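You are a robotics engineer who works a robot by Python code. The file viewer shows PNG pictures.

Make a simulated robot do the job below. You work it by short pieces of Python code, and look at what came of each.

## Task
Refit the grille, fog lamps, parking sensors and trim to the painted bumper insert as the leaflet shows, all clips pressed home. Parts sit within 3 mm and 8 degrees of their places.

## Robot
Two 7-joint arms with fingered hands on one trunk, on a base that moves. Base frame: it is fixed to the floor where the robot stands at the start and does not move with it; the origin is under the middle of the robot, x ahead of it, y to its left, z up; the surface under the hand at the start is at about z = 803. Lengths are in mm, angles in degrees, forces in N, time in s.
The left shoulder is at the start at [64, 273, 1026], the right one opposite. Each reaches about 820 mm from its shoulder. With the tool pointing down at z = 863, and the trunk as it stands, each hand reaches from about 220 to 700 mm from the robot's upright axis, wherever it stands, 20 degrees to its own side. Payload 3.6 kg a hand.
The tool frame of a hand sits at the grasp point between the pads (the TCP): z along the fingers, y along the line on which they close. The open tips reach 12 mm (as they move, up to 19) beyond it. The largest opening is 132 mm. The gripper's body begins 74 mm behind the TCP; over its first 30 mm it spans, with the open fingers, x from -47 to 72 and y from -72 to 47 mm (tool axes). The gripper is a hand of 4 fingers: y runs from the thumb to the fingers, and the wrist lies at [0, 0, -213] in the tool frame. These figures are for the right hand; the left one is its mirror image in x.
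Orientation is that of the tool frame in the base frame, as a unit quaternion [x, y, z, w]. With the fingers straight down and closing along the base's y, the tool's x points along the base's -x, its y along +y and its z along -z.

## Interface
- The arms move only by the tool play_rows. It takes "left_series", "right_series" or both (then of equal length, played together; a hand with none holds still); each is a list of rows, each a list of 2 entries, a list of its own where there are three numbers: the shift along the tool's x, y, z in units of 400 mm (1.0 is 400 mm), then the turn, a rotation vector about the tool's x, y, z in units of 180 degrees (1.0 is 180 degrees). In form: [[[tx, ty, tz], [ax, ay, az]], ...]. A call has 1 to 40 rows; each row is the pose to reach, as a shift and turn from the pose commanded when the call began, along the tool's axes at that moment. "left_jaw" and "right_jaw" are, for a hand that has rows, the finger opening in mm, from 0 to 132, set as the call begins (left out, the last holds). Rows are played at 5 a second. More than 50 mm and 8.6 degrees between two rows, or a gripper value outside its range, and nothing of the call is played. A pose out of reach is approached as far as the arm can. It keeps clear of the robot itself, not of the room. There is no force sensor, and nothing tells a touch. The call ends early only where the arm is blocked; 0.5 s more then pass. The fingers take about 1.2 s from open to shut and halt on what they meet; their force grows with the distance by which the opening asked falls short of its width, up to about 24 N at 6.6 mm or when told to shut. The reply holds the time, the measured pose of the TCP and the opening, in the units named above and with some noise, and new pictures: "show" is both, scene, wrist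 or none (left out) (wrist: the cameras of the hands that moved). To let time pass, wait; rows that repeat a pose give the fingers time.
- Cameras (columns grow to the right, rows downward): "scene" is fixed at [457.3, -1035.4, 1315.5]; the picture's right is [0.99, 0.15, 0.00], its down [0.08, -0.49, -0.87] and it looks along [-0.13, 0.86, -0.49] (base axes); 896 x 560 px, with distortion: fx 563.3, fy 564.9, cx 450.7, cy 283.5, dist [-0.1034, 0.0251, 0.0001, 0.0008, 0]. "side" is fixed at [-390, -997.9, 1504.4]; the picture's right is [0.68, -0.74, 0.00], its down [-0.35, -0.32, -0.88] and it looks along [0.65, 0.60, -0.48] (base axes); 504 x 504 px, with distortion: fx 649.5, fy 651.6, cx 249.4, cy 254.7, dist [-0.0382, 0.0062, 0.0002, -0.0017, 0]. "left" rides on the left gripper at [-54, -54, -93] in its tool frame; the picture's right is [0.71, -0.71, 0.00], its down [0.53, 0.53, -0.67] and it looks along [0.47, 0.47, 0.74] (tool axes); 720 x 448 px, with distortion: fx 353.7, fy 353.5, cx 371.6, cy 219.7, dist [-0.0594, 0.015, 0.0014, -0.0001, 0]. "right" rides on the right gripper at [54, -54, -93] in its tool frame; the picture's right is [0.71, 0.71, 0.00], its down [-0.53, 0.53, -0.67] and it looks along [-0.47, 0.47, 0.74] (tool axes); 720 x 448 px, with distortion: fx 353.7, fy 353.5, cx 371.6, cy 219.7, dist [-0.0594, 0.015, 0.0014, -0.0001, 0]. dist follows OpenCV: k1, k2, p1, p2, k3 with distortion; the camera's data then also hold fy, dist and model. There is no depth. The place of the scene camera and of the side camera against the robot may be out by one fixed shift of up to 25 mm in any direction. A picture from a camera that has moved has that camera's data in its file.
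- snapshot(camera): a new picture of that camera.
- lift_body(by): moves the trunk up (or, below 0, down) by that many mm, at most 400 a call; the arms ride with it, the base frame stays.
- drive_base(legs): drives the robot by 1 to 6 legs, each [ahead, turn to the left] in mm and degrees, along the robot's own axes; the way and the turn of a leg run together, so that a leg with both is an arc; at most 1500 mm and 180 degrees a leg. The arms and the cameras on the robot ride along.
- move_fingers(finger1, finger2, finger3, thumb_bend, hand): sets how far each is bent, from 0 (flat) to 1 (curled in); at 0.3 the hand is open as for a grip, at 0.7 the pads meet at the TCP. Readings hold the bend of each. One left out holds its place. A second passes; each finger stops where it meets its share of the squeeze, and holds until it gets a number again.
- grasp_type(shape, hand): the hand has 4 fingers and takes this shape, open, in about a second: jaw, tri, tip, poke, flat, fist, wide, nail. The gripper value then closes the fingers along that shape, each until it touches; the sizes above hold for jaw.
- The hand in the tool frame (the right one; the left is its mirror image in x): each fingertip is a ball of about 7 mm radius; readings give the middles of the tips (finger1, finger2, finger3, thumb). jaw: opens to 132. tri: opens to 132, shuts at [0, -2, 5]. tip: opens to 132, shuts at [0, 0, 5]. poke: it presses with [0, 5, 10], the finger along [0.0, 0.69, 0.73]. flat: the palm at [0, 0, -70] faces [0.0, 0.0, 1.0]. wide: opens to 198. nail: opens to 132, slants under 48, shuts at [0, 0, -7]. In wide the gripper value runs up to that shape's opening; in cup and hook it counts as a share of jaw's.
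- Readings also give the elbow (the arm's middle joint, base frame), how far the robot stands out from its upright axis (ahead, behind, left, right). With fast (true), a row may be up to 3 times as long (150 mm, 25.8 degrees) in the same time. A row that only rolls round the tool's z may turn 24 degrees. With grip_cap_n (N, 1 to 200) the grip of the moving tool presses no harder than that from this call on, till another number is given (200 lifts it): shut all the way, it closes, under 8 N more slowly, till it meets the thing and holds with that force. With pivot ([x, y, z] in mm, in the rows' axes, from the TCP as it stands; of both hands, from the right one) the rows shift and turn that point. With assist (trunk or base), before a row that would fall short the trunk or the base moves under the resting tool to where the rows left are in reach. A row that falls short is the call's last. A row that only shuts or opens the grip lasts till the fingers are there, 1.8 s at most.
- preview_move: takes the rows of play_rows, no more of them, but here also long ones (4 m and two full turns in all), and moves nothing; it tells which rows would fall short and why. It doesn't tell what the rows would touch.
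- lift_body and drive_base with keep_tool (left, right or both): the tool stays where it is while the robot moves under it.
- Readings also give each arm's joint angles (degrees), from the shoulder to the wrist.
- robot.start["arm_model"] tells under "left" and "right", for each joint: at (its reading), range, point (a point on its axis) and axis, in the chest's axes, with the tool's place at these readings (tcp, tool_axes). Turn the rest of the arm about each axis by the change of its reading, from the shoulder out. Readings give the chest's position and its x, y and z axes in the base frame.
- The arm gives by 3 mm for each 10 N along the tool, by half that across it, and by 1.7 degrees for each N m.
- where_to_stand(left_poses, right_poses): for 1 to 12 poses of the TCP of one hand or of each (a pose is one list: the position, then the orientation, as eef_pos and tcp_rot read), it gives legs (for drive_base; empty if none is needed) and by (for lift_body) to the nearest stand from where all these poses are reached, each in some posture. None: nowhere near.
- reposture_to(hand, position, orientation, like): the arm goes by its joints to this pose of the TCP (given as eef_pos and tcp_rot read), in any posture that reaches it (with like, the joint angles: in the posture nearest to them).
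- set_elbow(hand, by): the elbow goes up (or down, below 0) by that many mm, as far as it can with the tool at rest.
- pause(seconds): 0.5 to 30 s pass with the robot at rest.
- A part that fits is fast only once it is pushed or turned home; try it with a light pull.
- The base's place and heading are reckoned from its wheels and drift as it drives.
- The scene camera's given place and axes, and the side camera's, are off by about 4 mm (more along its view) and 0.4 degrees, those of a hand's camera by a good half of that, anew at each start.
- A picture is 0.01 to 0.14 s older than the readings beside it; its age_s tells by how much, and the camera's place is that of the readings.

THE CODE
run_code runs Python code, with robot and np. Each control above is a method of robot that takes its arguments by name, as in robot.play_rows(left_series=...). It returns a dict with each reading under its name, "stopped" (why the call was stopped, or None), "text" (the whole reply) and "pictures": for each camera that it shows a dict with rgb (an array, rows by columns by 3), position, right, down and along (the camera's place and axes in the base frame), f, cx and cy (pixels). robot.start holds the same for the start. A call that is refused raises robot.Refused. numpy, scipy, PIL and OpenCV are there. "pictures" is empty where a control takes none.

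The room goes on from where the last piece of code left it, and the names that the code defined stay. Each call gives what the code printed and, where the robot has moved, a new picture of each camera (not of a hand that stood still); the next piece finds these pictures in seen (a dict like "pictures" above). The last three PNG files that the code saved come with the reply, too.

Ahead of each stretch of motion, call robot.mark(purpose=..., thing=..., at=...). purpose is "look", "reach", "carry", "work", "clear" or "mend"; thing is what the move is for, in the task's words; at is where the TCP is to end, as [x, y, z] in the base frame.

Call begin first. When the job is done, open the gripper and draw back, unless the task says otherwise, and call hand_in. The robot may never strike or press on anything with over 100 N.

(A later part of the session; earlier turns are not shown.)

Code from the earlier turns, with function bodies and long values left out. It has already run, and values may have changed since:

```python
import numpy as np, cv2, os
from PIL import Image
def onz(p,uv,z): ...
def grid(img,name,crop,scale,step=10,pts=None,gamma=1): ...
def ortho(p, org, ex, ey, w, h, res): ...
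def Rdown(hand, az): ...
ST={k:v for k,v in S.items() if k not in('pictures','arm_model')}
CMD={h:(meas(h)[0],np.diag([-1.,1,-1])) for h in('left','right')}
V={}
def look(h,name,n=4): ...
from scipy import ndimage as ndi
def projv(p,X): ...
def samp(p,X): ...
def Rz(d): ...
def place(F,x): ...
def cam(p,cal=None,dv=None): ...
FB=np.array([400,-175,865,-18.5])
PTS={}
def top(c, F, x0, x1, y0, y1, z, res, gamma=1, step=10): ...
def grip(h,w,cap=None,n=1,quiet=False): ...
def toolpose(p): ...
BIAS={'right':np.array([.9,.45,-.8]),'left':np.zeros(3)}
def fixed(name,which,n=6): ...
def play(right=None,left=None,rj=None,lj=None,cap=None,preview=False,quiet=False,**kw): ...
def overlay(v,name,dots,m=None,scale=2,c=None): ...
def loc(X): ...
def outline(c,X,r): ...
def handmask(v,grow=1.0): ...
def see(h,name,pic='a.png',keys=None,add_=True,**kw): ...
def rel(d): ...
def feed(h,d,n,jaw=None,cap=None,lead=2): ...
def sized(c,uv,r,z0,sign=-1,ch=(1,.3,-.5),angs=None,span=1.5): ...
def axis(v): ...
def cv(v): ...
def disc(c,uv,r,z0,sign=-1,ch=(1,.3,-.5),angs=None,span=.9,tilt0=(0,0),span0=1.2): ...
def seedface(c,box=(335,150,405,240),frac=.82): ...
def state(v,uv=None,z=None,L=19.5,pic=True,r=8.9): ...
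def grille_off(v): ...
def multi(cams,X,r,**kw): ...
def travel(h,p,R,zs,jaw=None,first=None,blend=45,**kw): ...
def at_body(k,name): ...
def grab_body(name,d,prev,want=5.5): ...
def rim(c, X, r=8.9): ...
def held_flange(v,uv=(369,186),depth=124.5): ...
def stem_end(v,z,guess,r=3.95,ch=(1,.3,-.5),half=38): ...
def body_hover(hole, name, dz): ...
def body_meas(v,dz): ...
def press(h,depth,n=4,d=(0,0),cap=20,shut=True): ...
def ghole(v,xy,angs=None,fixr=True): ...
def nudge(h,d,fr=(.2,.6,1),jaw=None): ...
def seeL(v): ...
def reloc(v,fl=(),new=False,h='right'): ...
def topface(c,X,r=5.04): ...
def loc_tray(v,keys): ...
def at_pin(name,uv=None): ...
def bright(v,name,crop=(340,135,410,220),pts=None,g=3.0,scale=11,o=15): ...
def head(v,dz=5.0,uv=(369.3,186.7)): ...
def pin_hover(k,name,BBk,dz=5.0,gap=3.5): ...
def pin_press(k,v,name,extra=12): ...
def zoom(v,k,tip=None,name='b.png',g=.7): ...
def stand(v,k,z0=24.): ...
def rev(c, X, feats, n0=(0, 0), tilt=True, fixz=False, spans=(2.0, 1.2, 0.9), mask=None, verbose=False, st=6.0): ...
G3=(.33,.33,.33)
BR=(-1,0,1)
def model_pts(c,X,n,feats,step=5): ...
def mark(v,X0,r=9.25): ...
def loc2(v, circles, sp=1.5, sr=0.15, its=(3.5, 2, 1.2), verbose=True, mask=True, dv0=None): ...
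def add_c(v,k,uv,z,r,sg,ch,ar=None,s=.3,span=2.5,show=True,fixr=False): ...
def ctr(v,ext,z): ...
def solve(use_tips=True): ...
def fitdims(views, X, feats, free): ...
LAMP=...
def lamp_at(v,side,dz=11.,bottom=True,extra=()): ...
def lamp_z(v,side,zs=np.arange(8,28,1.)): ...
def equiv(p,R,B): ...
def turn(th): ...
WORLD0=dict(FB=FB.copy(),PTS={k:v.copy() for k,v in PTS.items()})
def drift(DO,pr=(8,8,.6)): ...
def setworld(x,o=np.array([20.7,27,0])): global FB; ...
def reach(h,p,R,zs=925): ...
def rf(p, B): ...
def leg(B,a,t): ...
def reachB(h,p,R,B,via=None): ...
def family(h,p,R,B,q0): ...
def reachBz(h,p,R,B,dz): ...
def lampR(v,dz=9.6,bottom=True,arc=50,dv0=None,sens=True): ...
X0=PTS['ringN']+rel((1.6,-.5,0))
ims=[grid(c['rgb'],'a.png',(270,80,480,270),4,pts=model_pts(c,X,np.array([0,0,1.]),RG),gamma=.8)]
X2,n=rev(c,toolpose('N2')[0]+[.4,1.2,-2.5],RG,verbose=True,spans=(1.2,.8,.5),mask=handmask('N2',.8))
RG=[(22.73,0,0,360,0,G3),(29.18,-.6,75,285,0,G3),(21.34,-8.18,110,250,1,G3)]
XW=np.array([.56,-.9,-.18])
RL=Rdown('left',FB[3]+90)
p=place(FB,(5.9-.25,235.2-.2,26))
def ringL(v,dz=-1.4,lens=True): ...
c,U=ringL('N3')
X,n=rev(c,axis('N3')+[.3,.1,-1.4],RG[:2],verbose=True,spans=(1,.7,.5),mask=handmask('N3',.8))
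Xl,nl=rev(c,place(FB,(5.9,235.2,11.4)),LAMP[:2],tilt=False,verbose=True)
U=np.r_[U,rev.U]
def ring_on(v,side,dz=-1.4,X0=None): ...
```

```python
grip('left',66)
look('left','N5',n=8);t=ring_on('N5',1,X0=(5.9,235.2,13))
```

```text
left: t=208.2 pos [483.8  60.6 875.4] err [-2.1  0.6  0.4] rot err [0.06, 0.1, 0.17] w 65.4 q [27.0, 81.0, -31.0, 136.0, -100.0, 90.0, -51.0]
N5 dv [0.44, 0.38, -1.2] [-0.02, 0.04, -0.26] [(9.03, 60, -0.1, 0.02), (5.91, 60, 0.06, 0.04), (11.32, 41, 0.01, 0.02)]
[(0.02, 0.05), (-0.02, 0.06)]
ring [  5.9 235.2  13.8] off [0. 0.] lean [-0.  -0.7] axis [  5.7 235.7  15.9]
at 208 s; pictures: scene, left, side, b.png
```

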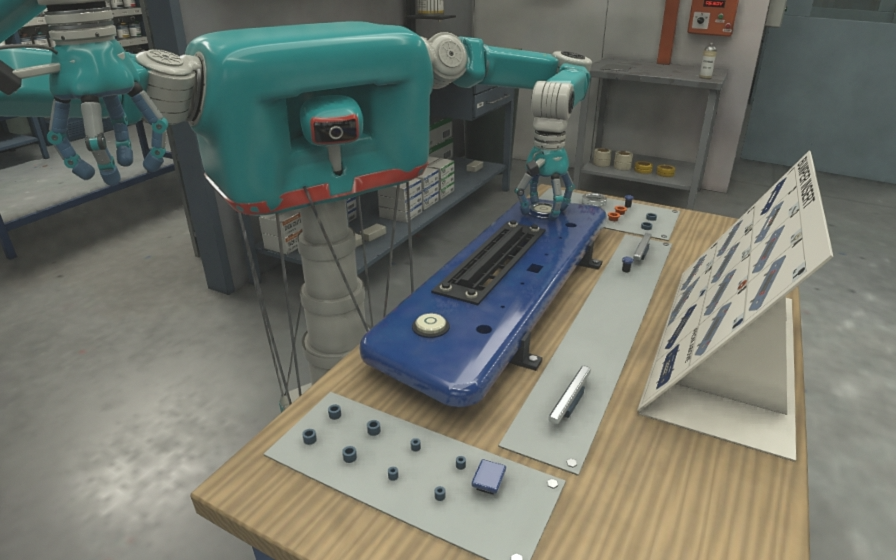

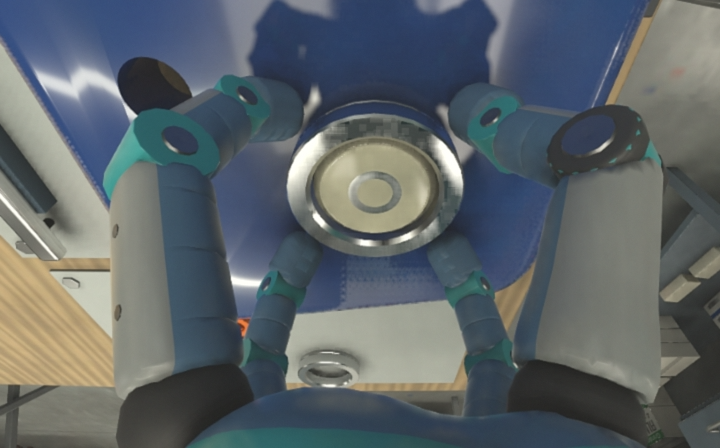

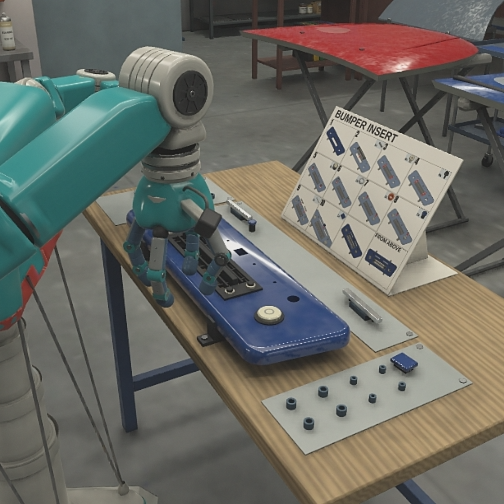

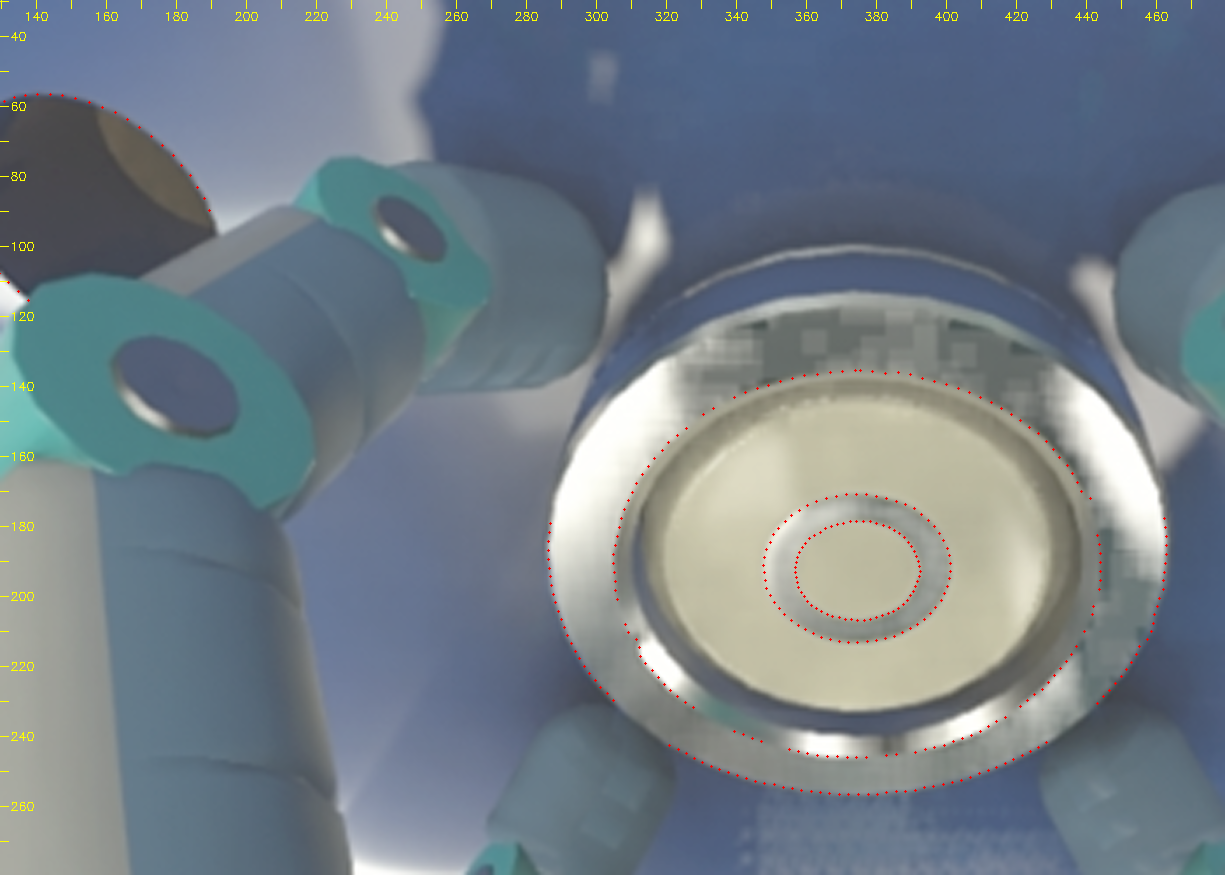

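```python
def ring_press(v,side,name,over=12):
    robot.mark(purpose='work',thing=name,at=place(FB,(5.9,235.2*side,25.5)).tolist())
    a=loc(axis(v));nudge('left',np.array([5.7,235.2*side,30.5])-a,fr=(.7,1))
    p0,R0=CMD['left'];dep=30.5-25.3+over
    play(left=[(p0,R0)]*2+[(p0-[0,0,dep*(i+1)/5],R0) for i in range(5)],lj=38,cap=20)
ring_press('N5',1,'chrome ring 1')
look('left','N6',n=8);print(ST['left_fingertips']);t=ring_on('N6',1,X0=(5.9,235.2,12.3))
```

```text
left: t=209.1 pos [484.   60.2 888.9] err [-1.7  0.7 -0.8] rot err [-0.1, 0.06, 0.17] w 65.8 q [28.0, 82.0, -29.0, 136.0, -97.0, 91.0, -50.0]
left: t=211.6 pos [483.7  59.  886.6] err [-2.  -0.5 14.1] rot err [-0.22, -0.13, 0.01] w 40.3 q [28.0, 81.0, -30.0, 136.0, -98.0, 91.0, -51.0]
[[-24.6, -0.2, 4.2], [-0.8, 25.0, 4.2], [25.8, 0.4, 4.1], [0.0, -24.9, 5.5]]
N6 dv [-0.3, -0.6, -2.03] [-0.03, 0.11, -0.43] [(9.03, 60, -0.09, 0.03), (5.91, 60, 0.0, 0.03), (11.32, 68, -0.04, 0.03)]
[(-0.0, 0.05), (0.01, 0.08)]
ring [  6.1 234.9  13.6] off [ 0.2 -0.3] lean [0.8 0.3] axis [  5.5 234.1  26.1]
at 212 s; pictures: scene, left, side, b.png
```

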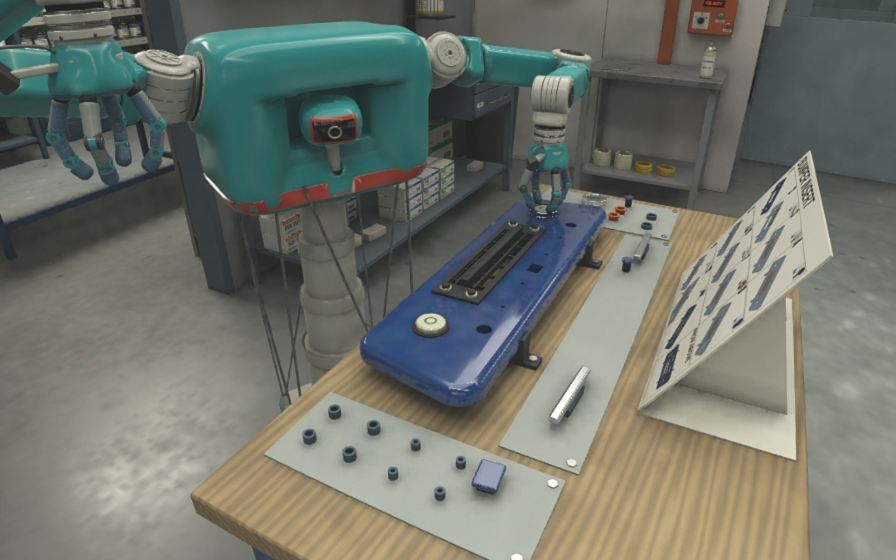

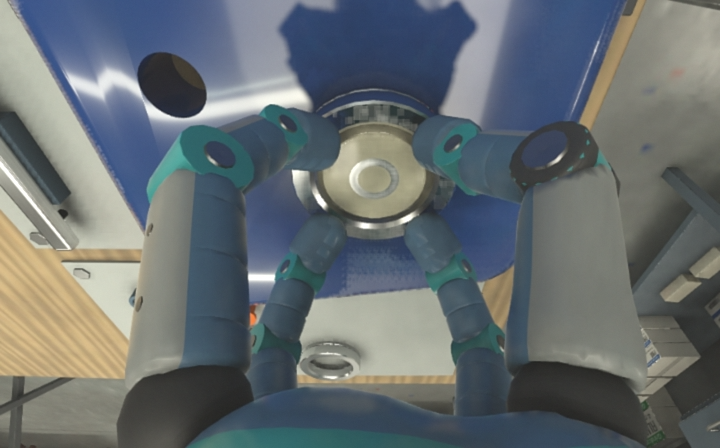

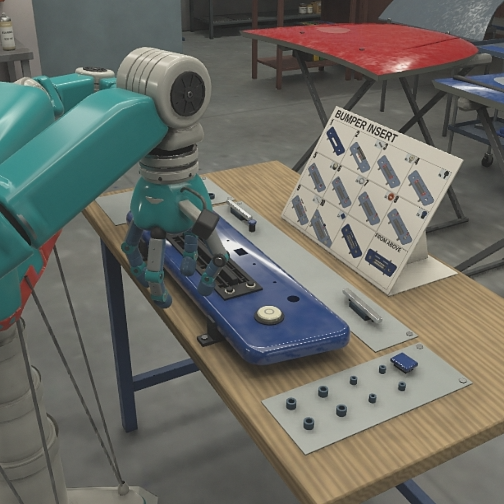

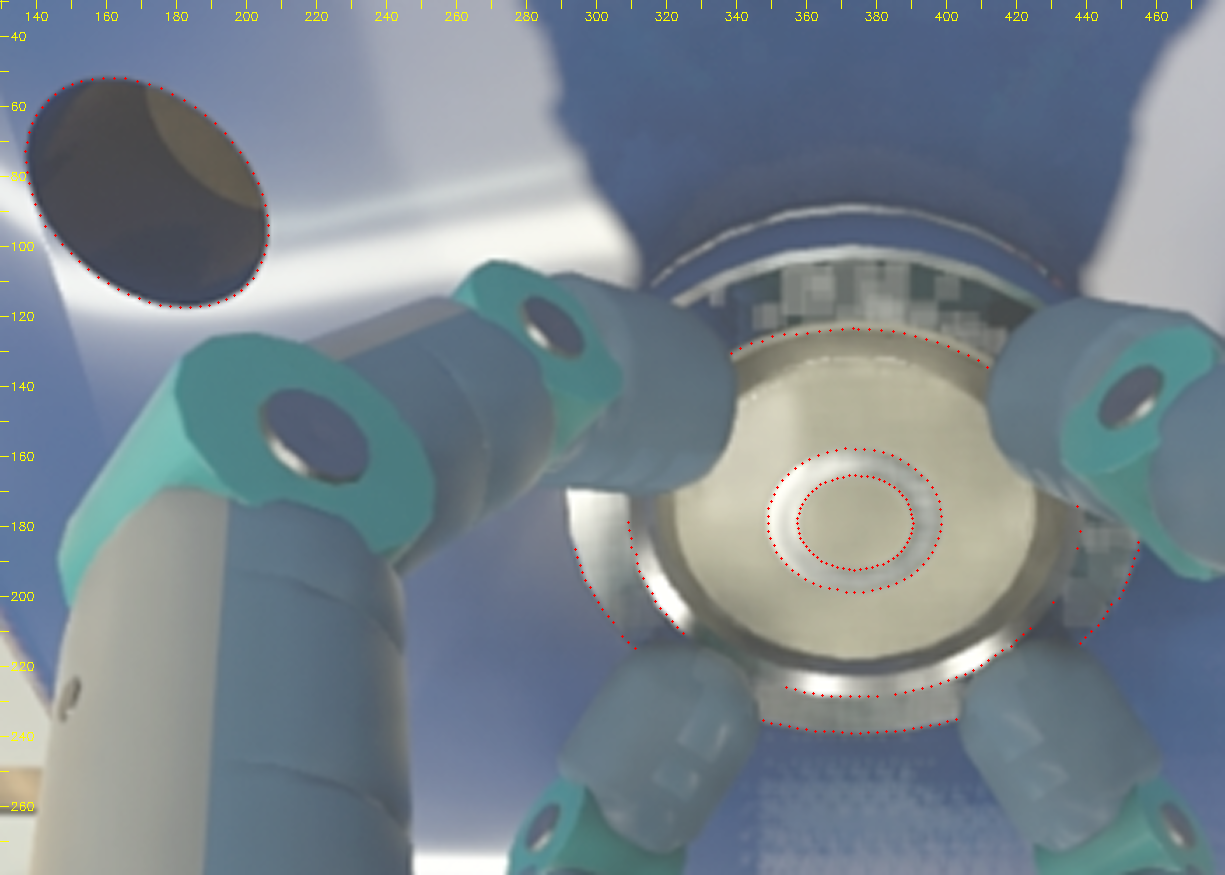

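```python
def prof(v,C,a0,half=12,r0=15,r1=36,z=11.3):
    c=cv(v);X=place(FB,(C[0],C[1],z));az=np.degrees(np.arctan2(*(c['position']-X)[1::-1]));rs=np.arange(r0,r1,.05);a=np.radians(az+a0+np.arange(-half,half+.1,1.5))
    return rs,samp(c,X+rs[:,None,None]*np.c_[np.cos(a),np.sin(a),0*a][None]).mean(1),np.hypot(*(c['position']-X)[:2]),(c['position']-X)[2]
def peaks(rs,I,thr=.35):
    g=np.gradient(ndi.gaussian_filter1d(I.mean(1),2));g2=abs(g);j=[i for i in range(2,len(g)-2) if g2[i]>thr and g2[i]==g2[max(0,i-6):i+7].max()];return [(round(rs[i],2),round(g[i],1)) for i in j]
for v in('N4','N5','N6'):
    for a0 in(0,180):
        rs,I,D,H=prof(v,(5.9,235.2),a0);print(v,a0,round(D,1),round(H,1),peaks(rs,I))
ims=[top(cv(v),FB,5.9-36,5.9+36,235.2-38,235.2+36,11.3,.12,gamma=.7) for v in('N5','N6')];Image.fromarray(np.hstack(ims)).save('a.png')
```

```text
N4 0 73.1 94.1 [(np.float64(17.5), np.float32(0.4)), (np.float64(18.55), np.float32(-2.1)), (np.float64(19.25), np.float32(-2.1)), (np.float64(20.3), np.float32(2.8)), (np.float64(21.05), np.float32(-3.1)), (np.float64(22.95), np.float32(-0.5)), (np.float64(25.85), np.float32(-1.1)), (np.float64(27.0), np.float32(5.2)), (np.float64(28.25), np.float32(-5.6)), (np.float64(31.75), np.float32(4.9)), (np.float64(32.35), np.float32(-5.3))]
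N4 180 73.1 94.1 [(np.float64(18.55), np.float32(-6.3)), (np.float64(19.7), np.float32(0.4)), (np.float64(22.8), np.float32(6.0)), (np.float64(26.1), np.float32(-3.0)), (np.float64(32.1), np.float32(-2.1))]
N5 0 72.8 94.0 [(np.float64(17.5), np.float32(0.4)), (np.float64(18.5), np.float32(-2.0)), (np.float64(19.15), np.float32(-2.6)), (np.float64(20.75), np.float32(2.1)), (np.float64(21.45), np.float32(-1.9)), (np.float64(22.55), np.float32(-0.7)), (np.float64(27.4), np.float32(3.3)), (np.float64(28.55), np.float32(-6.2)), (np.float64(31.95), np.float32(4.0)), (np.float64(32.55), np.float32(-4.7))]
N5 180 72.8 94.0 [(np.float64(18.45), np.float32(-6.3)), (np.float64(19.65), np.float32(0.4)), (np.float64(22.35), np.float32(4.8)), (np.float64(25.65), np.float32(-2.5)), (np.float64(31.65), np.float32(-1.8))]
N6 0 74.0 104.6 [(np.float64(16.9), np.float32(0.4)), (np.float64(17.9), np.float32(-0.7)), (np.float64(19.1), np.float32(-2.8)), (np.float64(21.8), np.float32(3.3)), (np.float64(22.55), np.float32(-2.4)), (np.float64(23.45), np.float32(0.4)), (np.float64(24.25), np.float32(-0.4)), (np.float64(25.2), np.float32(-0.5)), (np.float64(28.55), np.float32(5.5)), (np.float64(29.65), np.float32(-6.6)), (np.float64(32.7), np.float32(4.4)), (np.float64(33.3), np.float32(-4.9)), (np.float64(34.15), np.float32(0.5))]
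N6 180 74.0 104.6 [(np.float64(18.45), np.float32(-4.7)), (np.float64(21.3), np.float32(5.3)), (np.float64(24.55), np.float32(-3.8)), (np.float64(30.4), np.float32(-1.4))]
at 212 s; pictures: a.png
```

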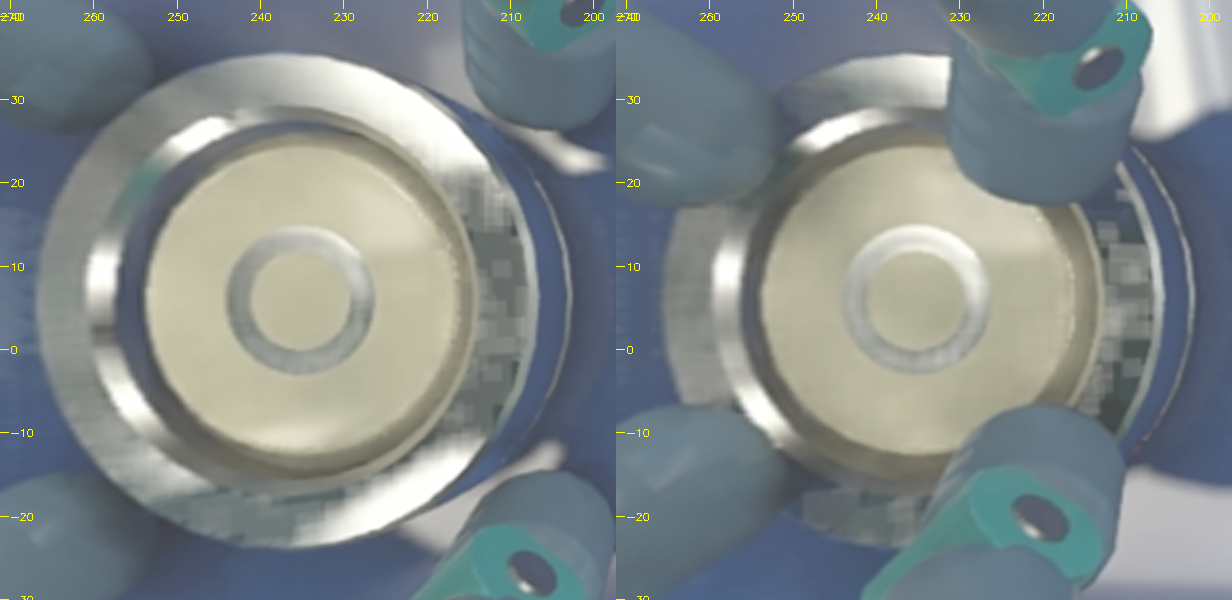

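```python
X0=WORLD0['PTS']['ringF']
ims=[]
for v in('M1','L4','L6','q6'):
    c=cv(v);u=projv(c,X0)[0];x,y=np.round(u).astype(int);s=66 if v in('M1',) else 44;x=max(x,s)
    pts=np.r_[outline(c,X0,22.73),outline(c,X0,29.18)]
    ims.append(cv2.resize(grid(c['rgb'],'a.png',(x-s,y-s*3//4,x+s,y+s*3//4),792/(2*s),pts=pts),(792,594)))
Image.fromarray(np.vstack([np.hstack(ims[:2]),np.hstack(ims[2:])])).save('a.png')
# ring N: seen from L1, L2 (stand A) and from L4-L7 over a long base
X0=WORLD0['PTS']['ringN'];ims=[]
for v in('L2','L4','L6','L8'):
    c=cv(v);u=projv(c,X0)[0];x,y=np.round(u).astype(int);s=66 if v in('L2',) else 44
    pts=np.r_[outline(c,X0,22.73),outline(c,X0,29.18)]
    ims.append(cv2.resize(grid(c['rgb'],'b.png',(x-s,y-s*3//4,x+s,y+s*3//4),792/(2*s),pts=pts),(792,594)))
Image.fromarray(np.vstack([np.hstack(ims[:2]),np.hstack(ims[2:])])).save('b.png')
```

```text
at 212 s; pictures: a.png, b.png
```

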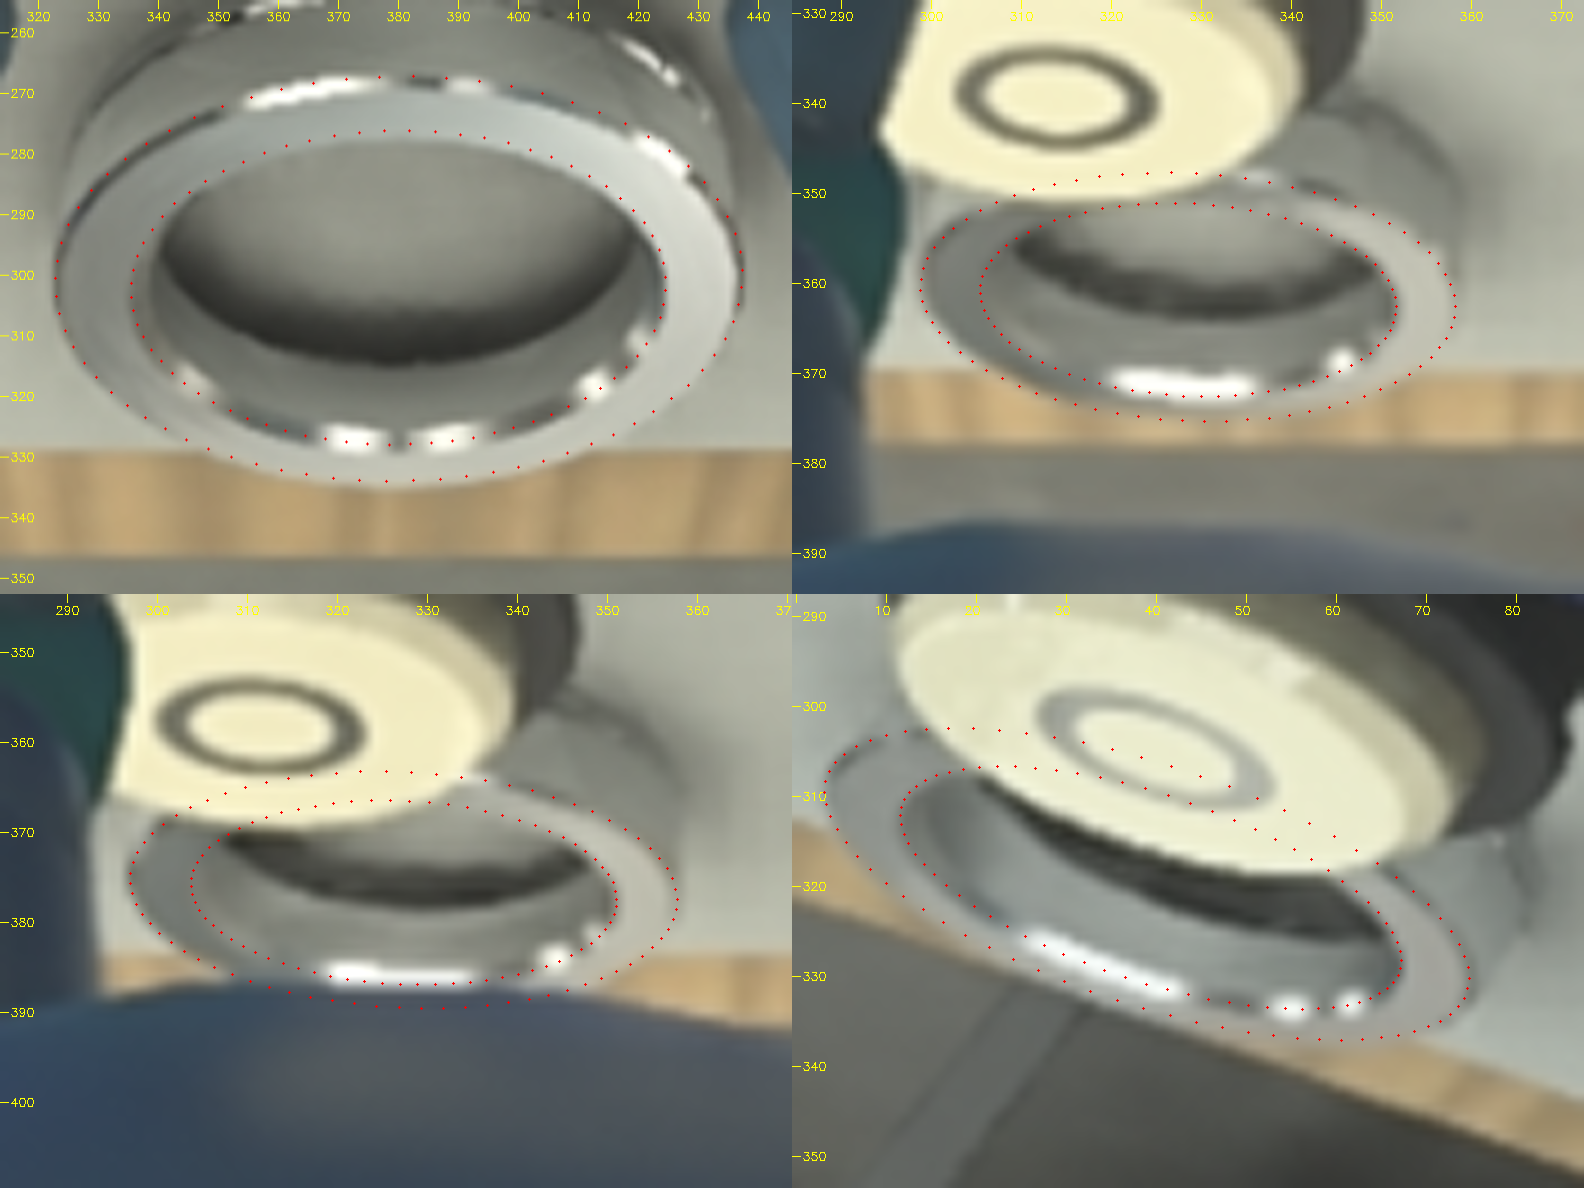

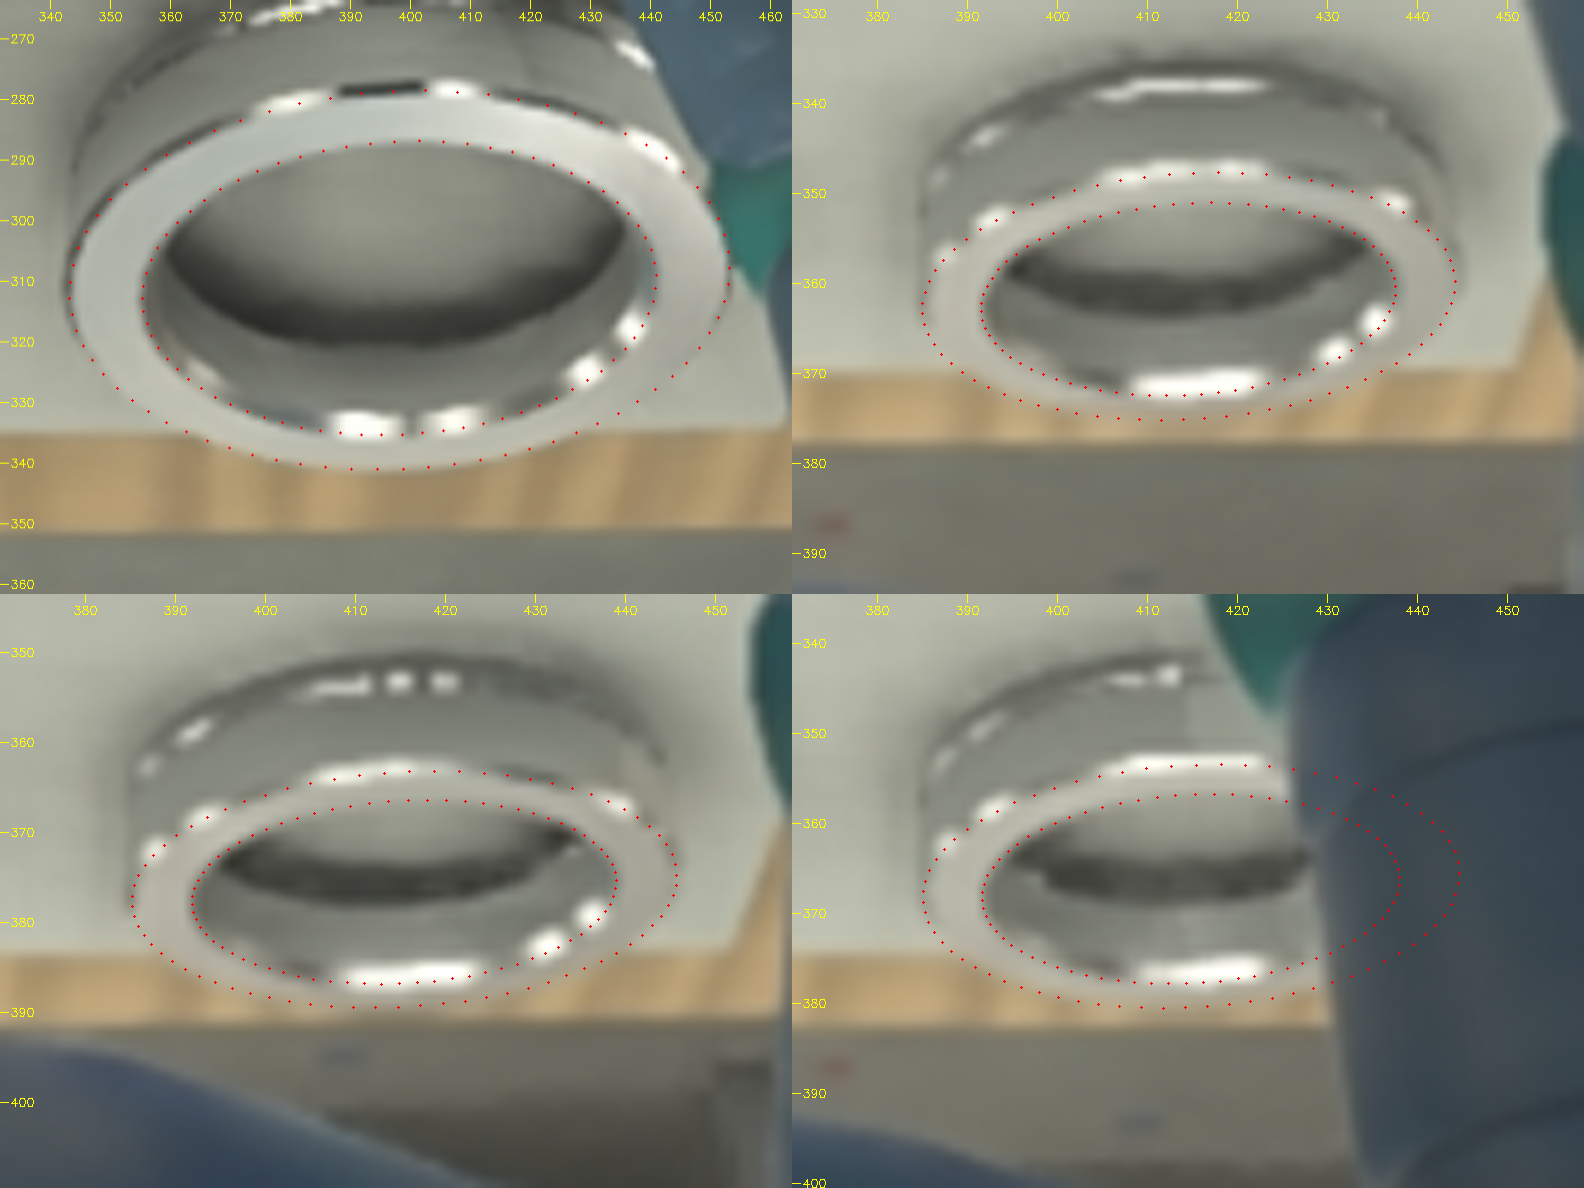

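```python
def ringfit(v,side,sets,X0):
    c=cv(v);X,n=rev(c,place(FB,X0),sets,verbose=True,spans=(.8,.6,.5),st=30)
    print(v,'ring',np.round(loc(X)-[5.9,235.2*side,0],2).tolist(),'lean',np.round(np.degrees(Rz(FB[3]).T@n)[:2],2).tolist());return grid(c['rgb'],'a.png',(270,80,480,270),4,pts=rev.U,gamma=.8)
S2=[(22.73,0,-30,30,-1,G3),(22.73,0,95,125,0,G3),(22.73,0,-125,-95,0,G3),(22.73,0,165,195,-1,G3),(29.18,-.6,88,120,-1,G3),(29.18,-.6,-120,-88,0,G3),(29.18,-.6,163,197,-1,G3)]
ims=[ringfit('N4',1,S2,(5.9,235.2,14.4)),ringfit('N5',1,S2,(5.9,235.2,13.8)),ringfit('N6',1,S2,(5.9,235.0,12.8))]
Image.fromarray(np.hstack(ims[1:])).save('a.png')
for v in('N4','N5','N6'):
    for a0 in(95,-95):
        rs,I,D,H=prof(v,(5.9,235.2),a0,half=4);print(v,a0,[(float(a),round(float(b),1)) for a,b in peaks(rs,I,.6)])
```

```text
[(-0.01, 0.03), (0.15, 0.05), (-0.01, 0.06), (0.02, 0.01), (-0.08, 0.06), (0.02, 0.09), (-0.0, 0.08)]
N4 ring [-0.01, 0.07, 14.3] lean [0.17, -0.27]
[(-0.0, 0.04), (0.17, 0.02), (0.01, 0.03), (-0.01, 0.03), (-0.02, 0.08), (-0.0, 0.06), (-0.0, 0.04)]
N5 ring [-0.01, 0.12, 13.7] lean [-0.1, -0.75]
[(0.0, 0.04), (0.19, 0.02), (0.04, 0.05), (0.06, 0.03), (-0.09, 0.04), (-0.03, 0.15), (-0.03, 0.04)]
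N6 ring [-0.09, -0.99, 13.88] lean [0.06, -0.62]
N4 95 [(18.45, -4.5), (20.0, -1.1), (21.75, 1.6), (23.6, 2.7), (29.85, -4.7)]
N4 -95 [(15.35, 1.0), (17.8, -3.8), (18.4, -4.8), (20.05, -0.7), (21.75, 1.8), (30.3, -1.8)]
N5 95 [(18.45, -3.1), (20.0, -1.8), (21.65, 1.8), (23.5, 2.6), (29.7, -5.5)]
N5 -95 [(15.3, 1.0), (18.35, -3.8), (20.0, -1.6), (21.6, 1.8), (23.5, -1.4), (24.7, 0.9), (28.65, 1.1), (29.7, -3.0)]
N6 95 [(18.4, -4.5), (21.4, 2.3), (23.4, 1.9), (26.1, 1.2), (26.8, 1.2), (29.55, -7.5)]
N6 -95 [(18.4, -4.9), (24.2, 0.7), (29.65, -0.8)]
at 212 s; pictures: a.png
```

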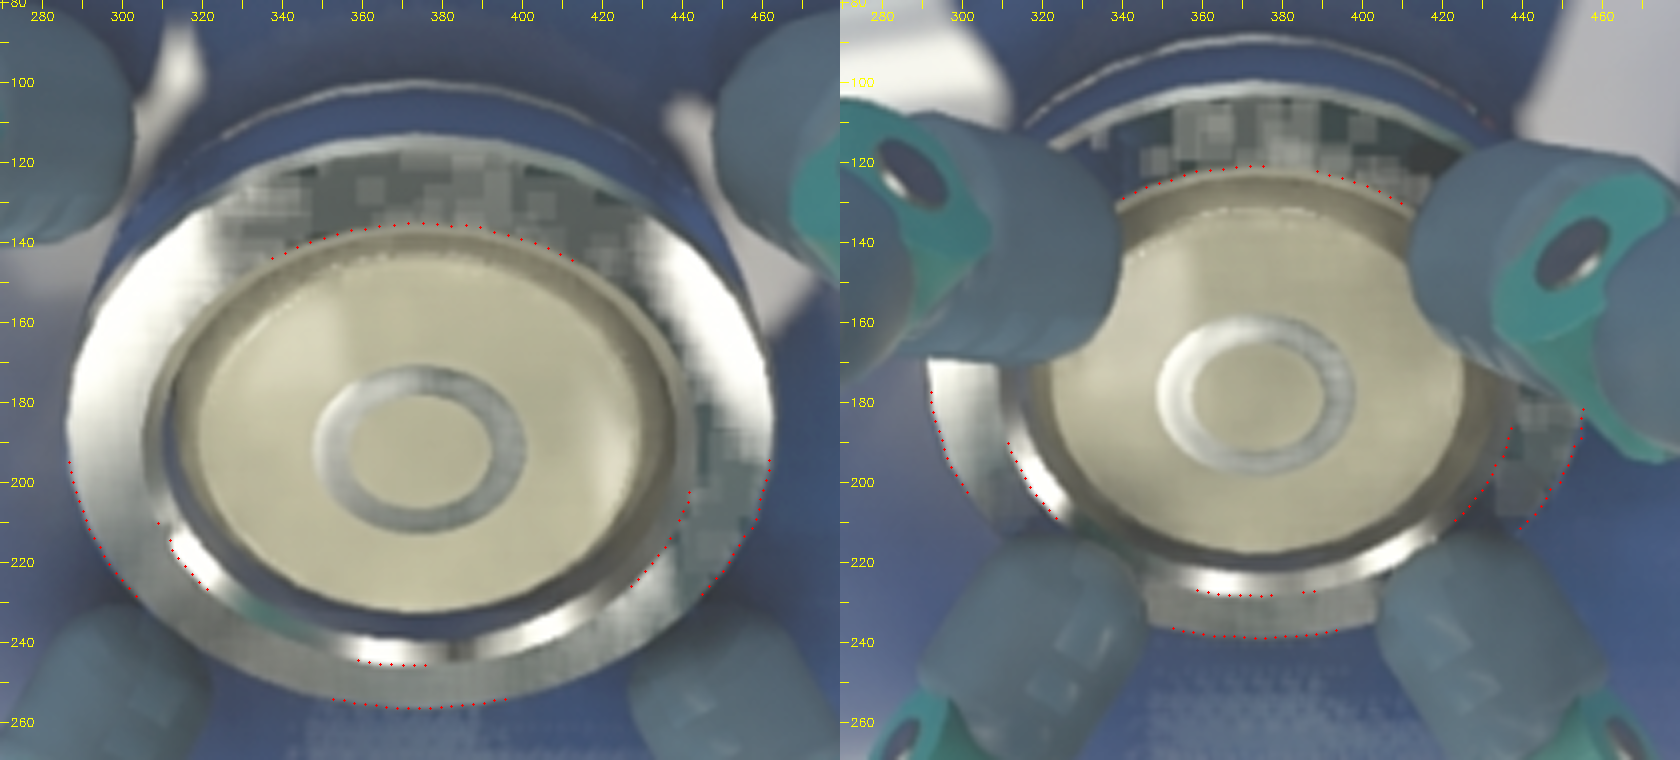

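```python
def leaf(v,W=PTS,res=.3):
    TL,TR,BRr=W['leafTL'],W['leafTR'],W['leafBR'];ex=(TR-TL);w=np.linalg.norm(ex);ex/=w;ey=BRr-TR;ey-=ex*(ey@ex);h=np.linalg.norm(ey);ey/=h
    return ortho(cv(v),TL,ex,ey,w,h,res)
cands=[v for v in V if V[v]['hand'] in('left','right')]
Cn=(WORLD0['PTS']['leafTL']+WORLD0['PTS']['leafBR'])/2
sc=[]
for v in cands:
    c=cv(v);u=projv(c,Cn)[0]
    if (Cn-c['position'])@c['along']>50 and -50<u[0]<770 and -50<u[1]<500: sc.append((round(float(np.linalg.norm(Cn-c['position']))),v,np.round(u).tolist()))
print(sorted(sc)[:20])
Image.fromarray(leaf('M4')).save('a.png');Image.fromarray(leaf('N0')).save('b.png')
c2=fixed('sdr','side',n=12);Image.fromarray(leaf('sdr',WORLD0['PTS'])).save('c.png')
```

```text
[(274, 'M4', [65.0, 361.0]), (329, 'v1', [352.0, 189.0]), (512, 'N0', [13.0, 329.0]), (532, 'r0', [181.0, 270.0]), (874, 'Rr', [10.0, 342.0])]
at 212 s; pictures: a.png, b.png, c.png
```

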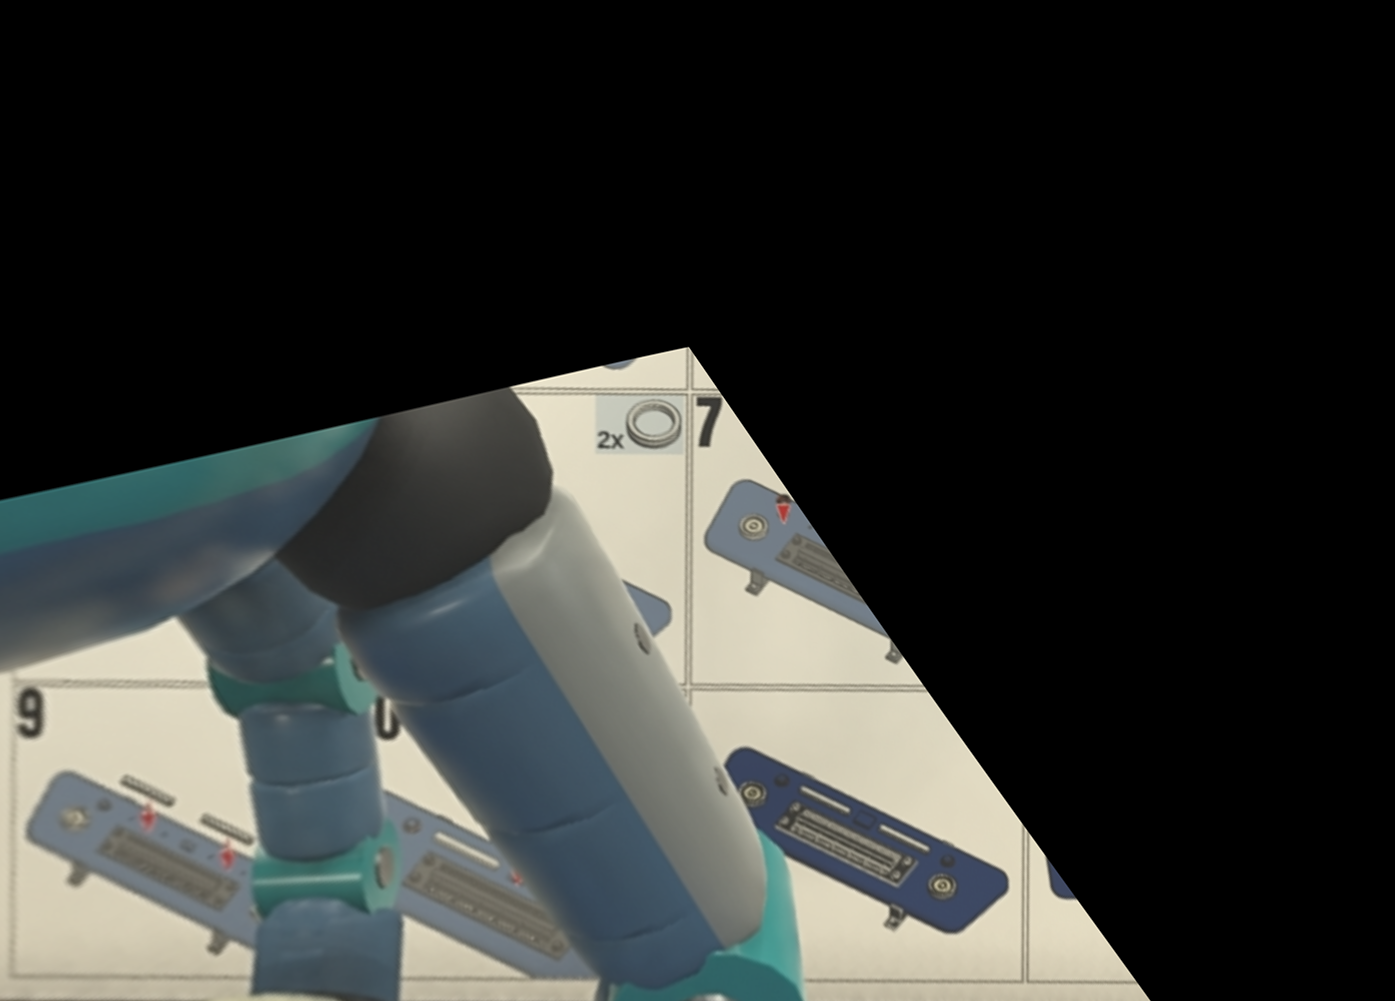

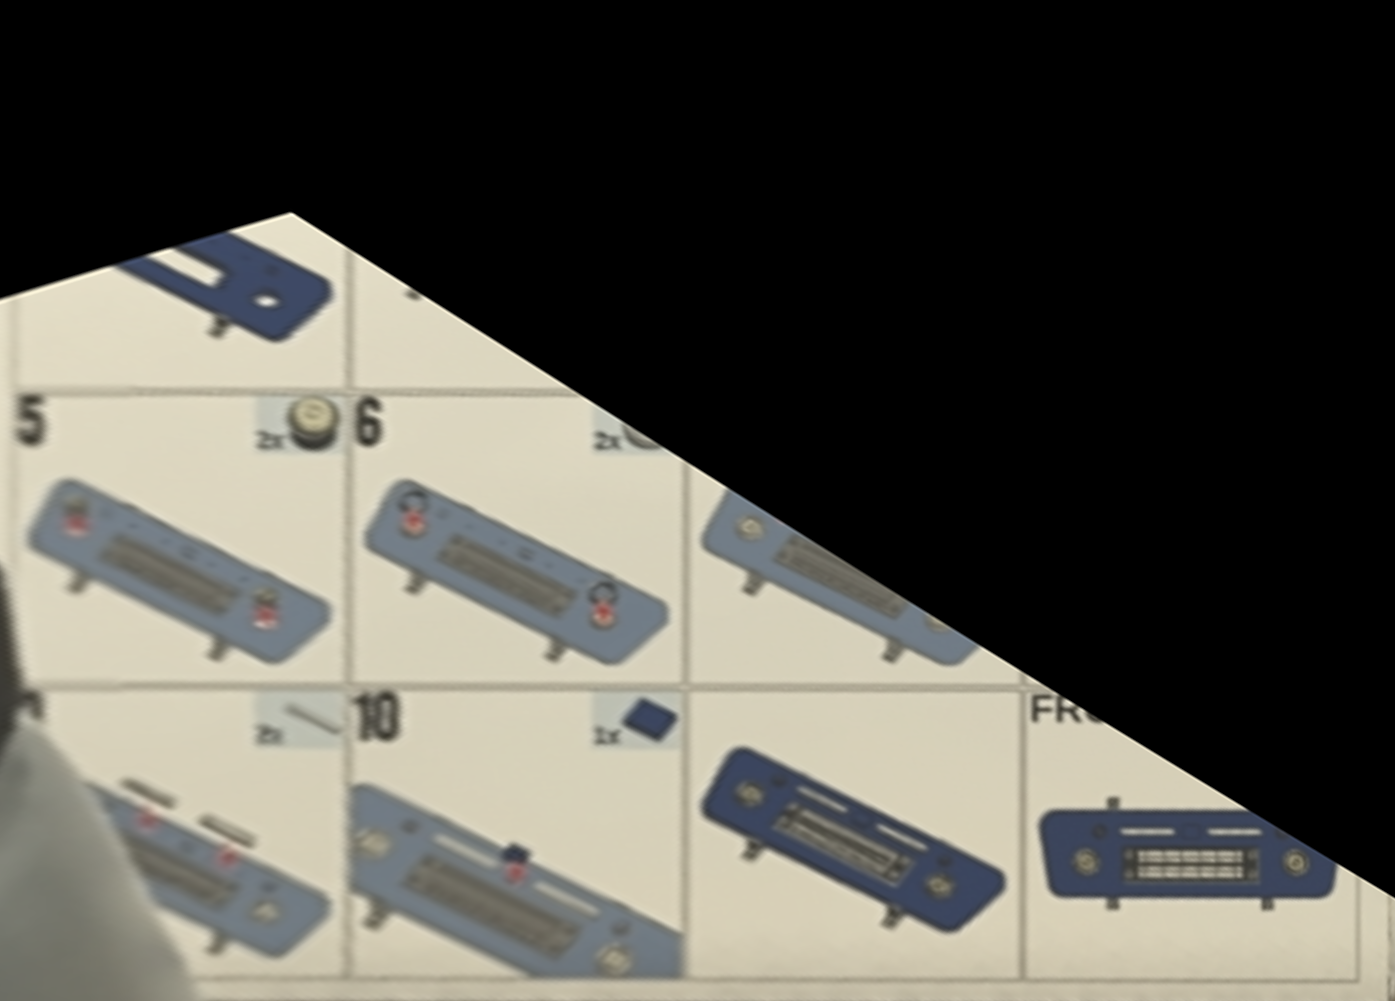

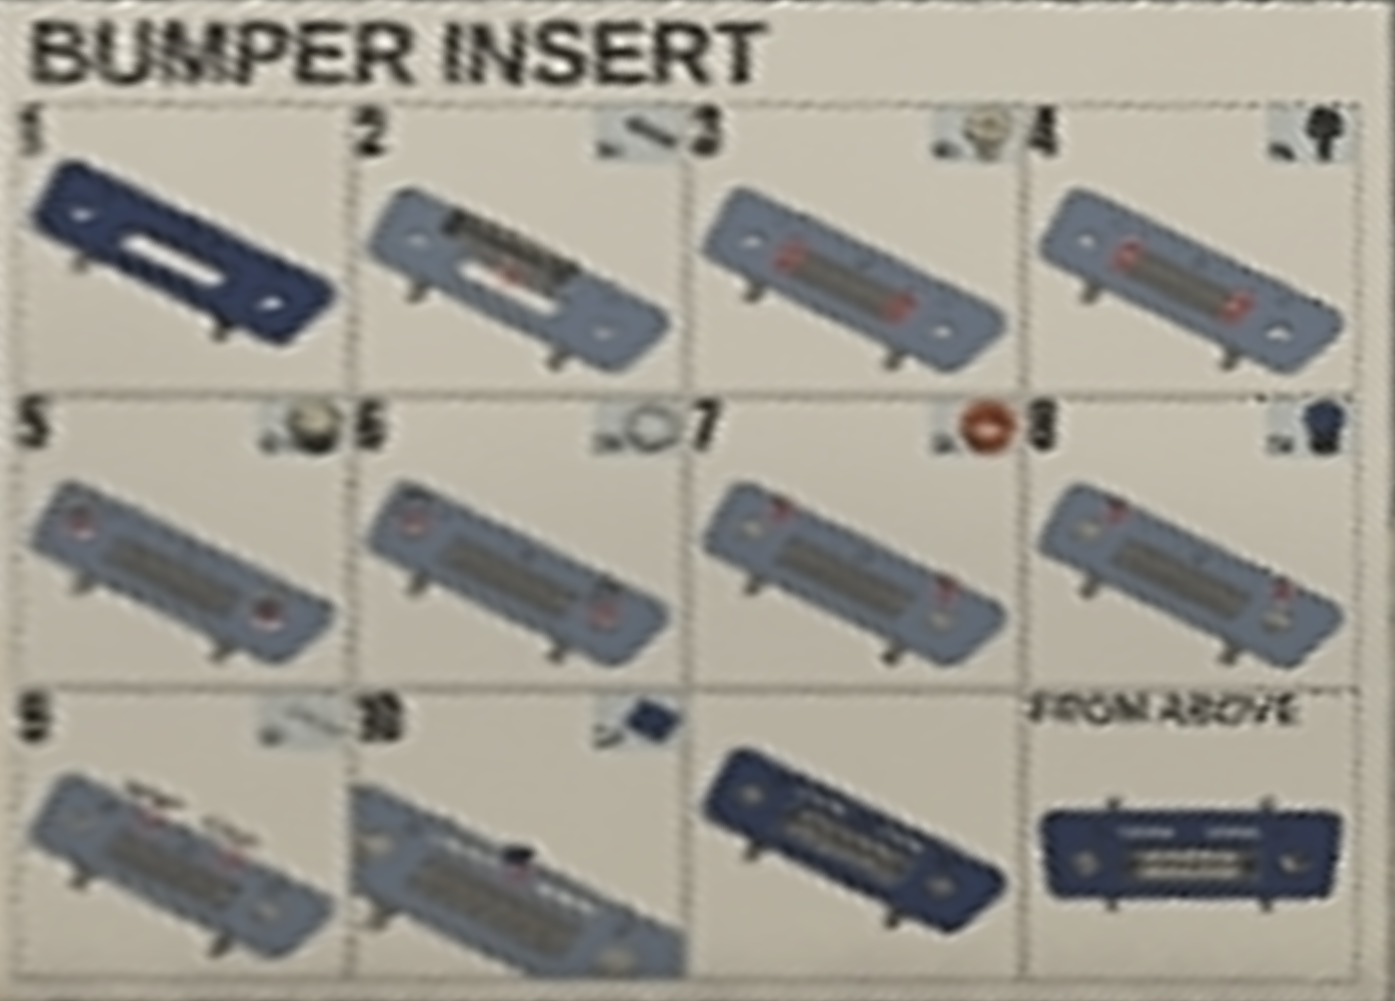

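```python
BIAS['left']=np.array([-1.8,.3,-.5])
p=np.r_[PTS['ringF'][:2],817.8]
robot.mark(purpose='reach',thing='chrome ring 2',at=p.tolist())
travel('left',p-BIAS['left'],RL,905,jaw=78,first=(20,),blend=35,v=42)
look('left','O1',n=10);c=cam('O1')
X,n=rev(c,PTS['ringF'],RG,verbose=True,spans=(2,1.2,.8,.5),tilt=False);print(X,X-toolpose('O1')[0],toolpose('O1')[0])
grid(c['rgb'],'a.png',(220,50,530,300),4,pts=rev.U,gamma=.8)
```

```text
left: t=214.7 pos [610.2 296.1 819.2] err [-3.5 -0.1  0.9] rot err [0.06, 0.1, 0.17] w 77.8 q [7.0, 117.0, -56.0, 110.0, -71.0, 37.0, -111.0]
[(-0.0, 0.06), (-0.01, 0.11), (0.02, 0.03)]
[611.4 296.  816.8] [-0.2 -1.4 -1.9] [611.6 297.4 818.7]
at 215 s; pictures: scene, left, side, a.png
```

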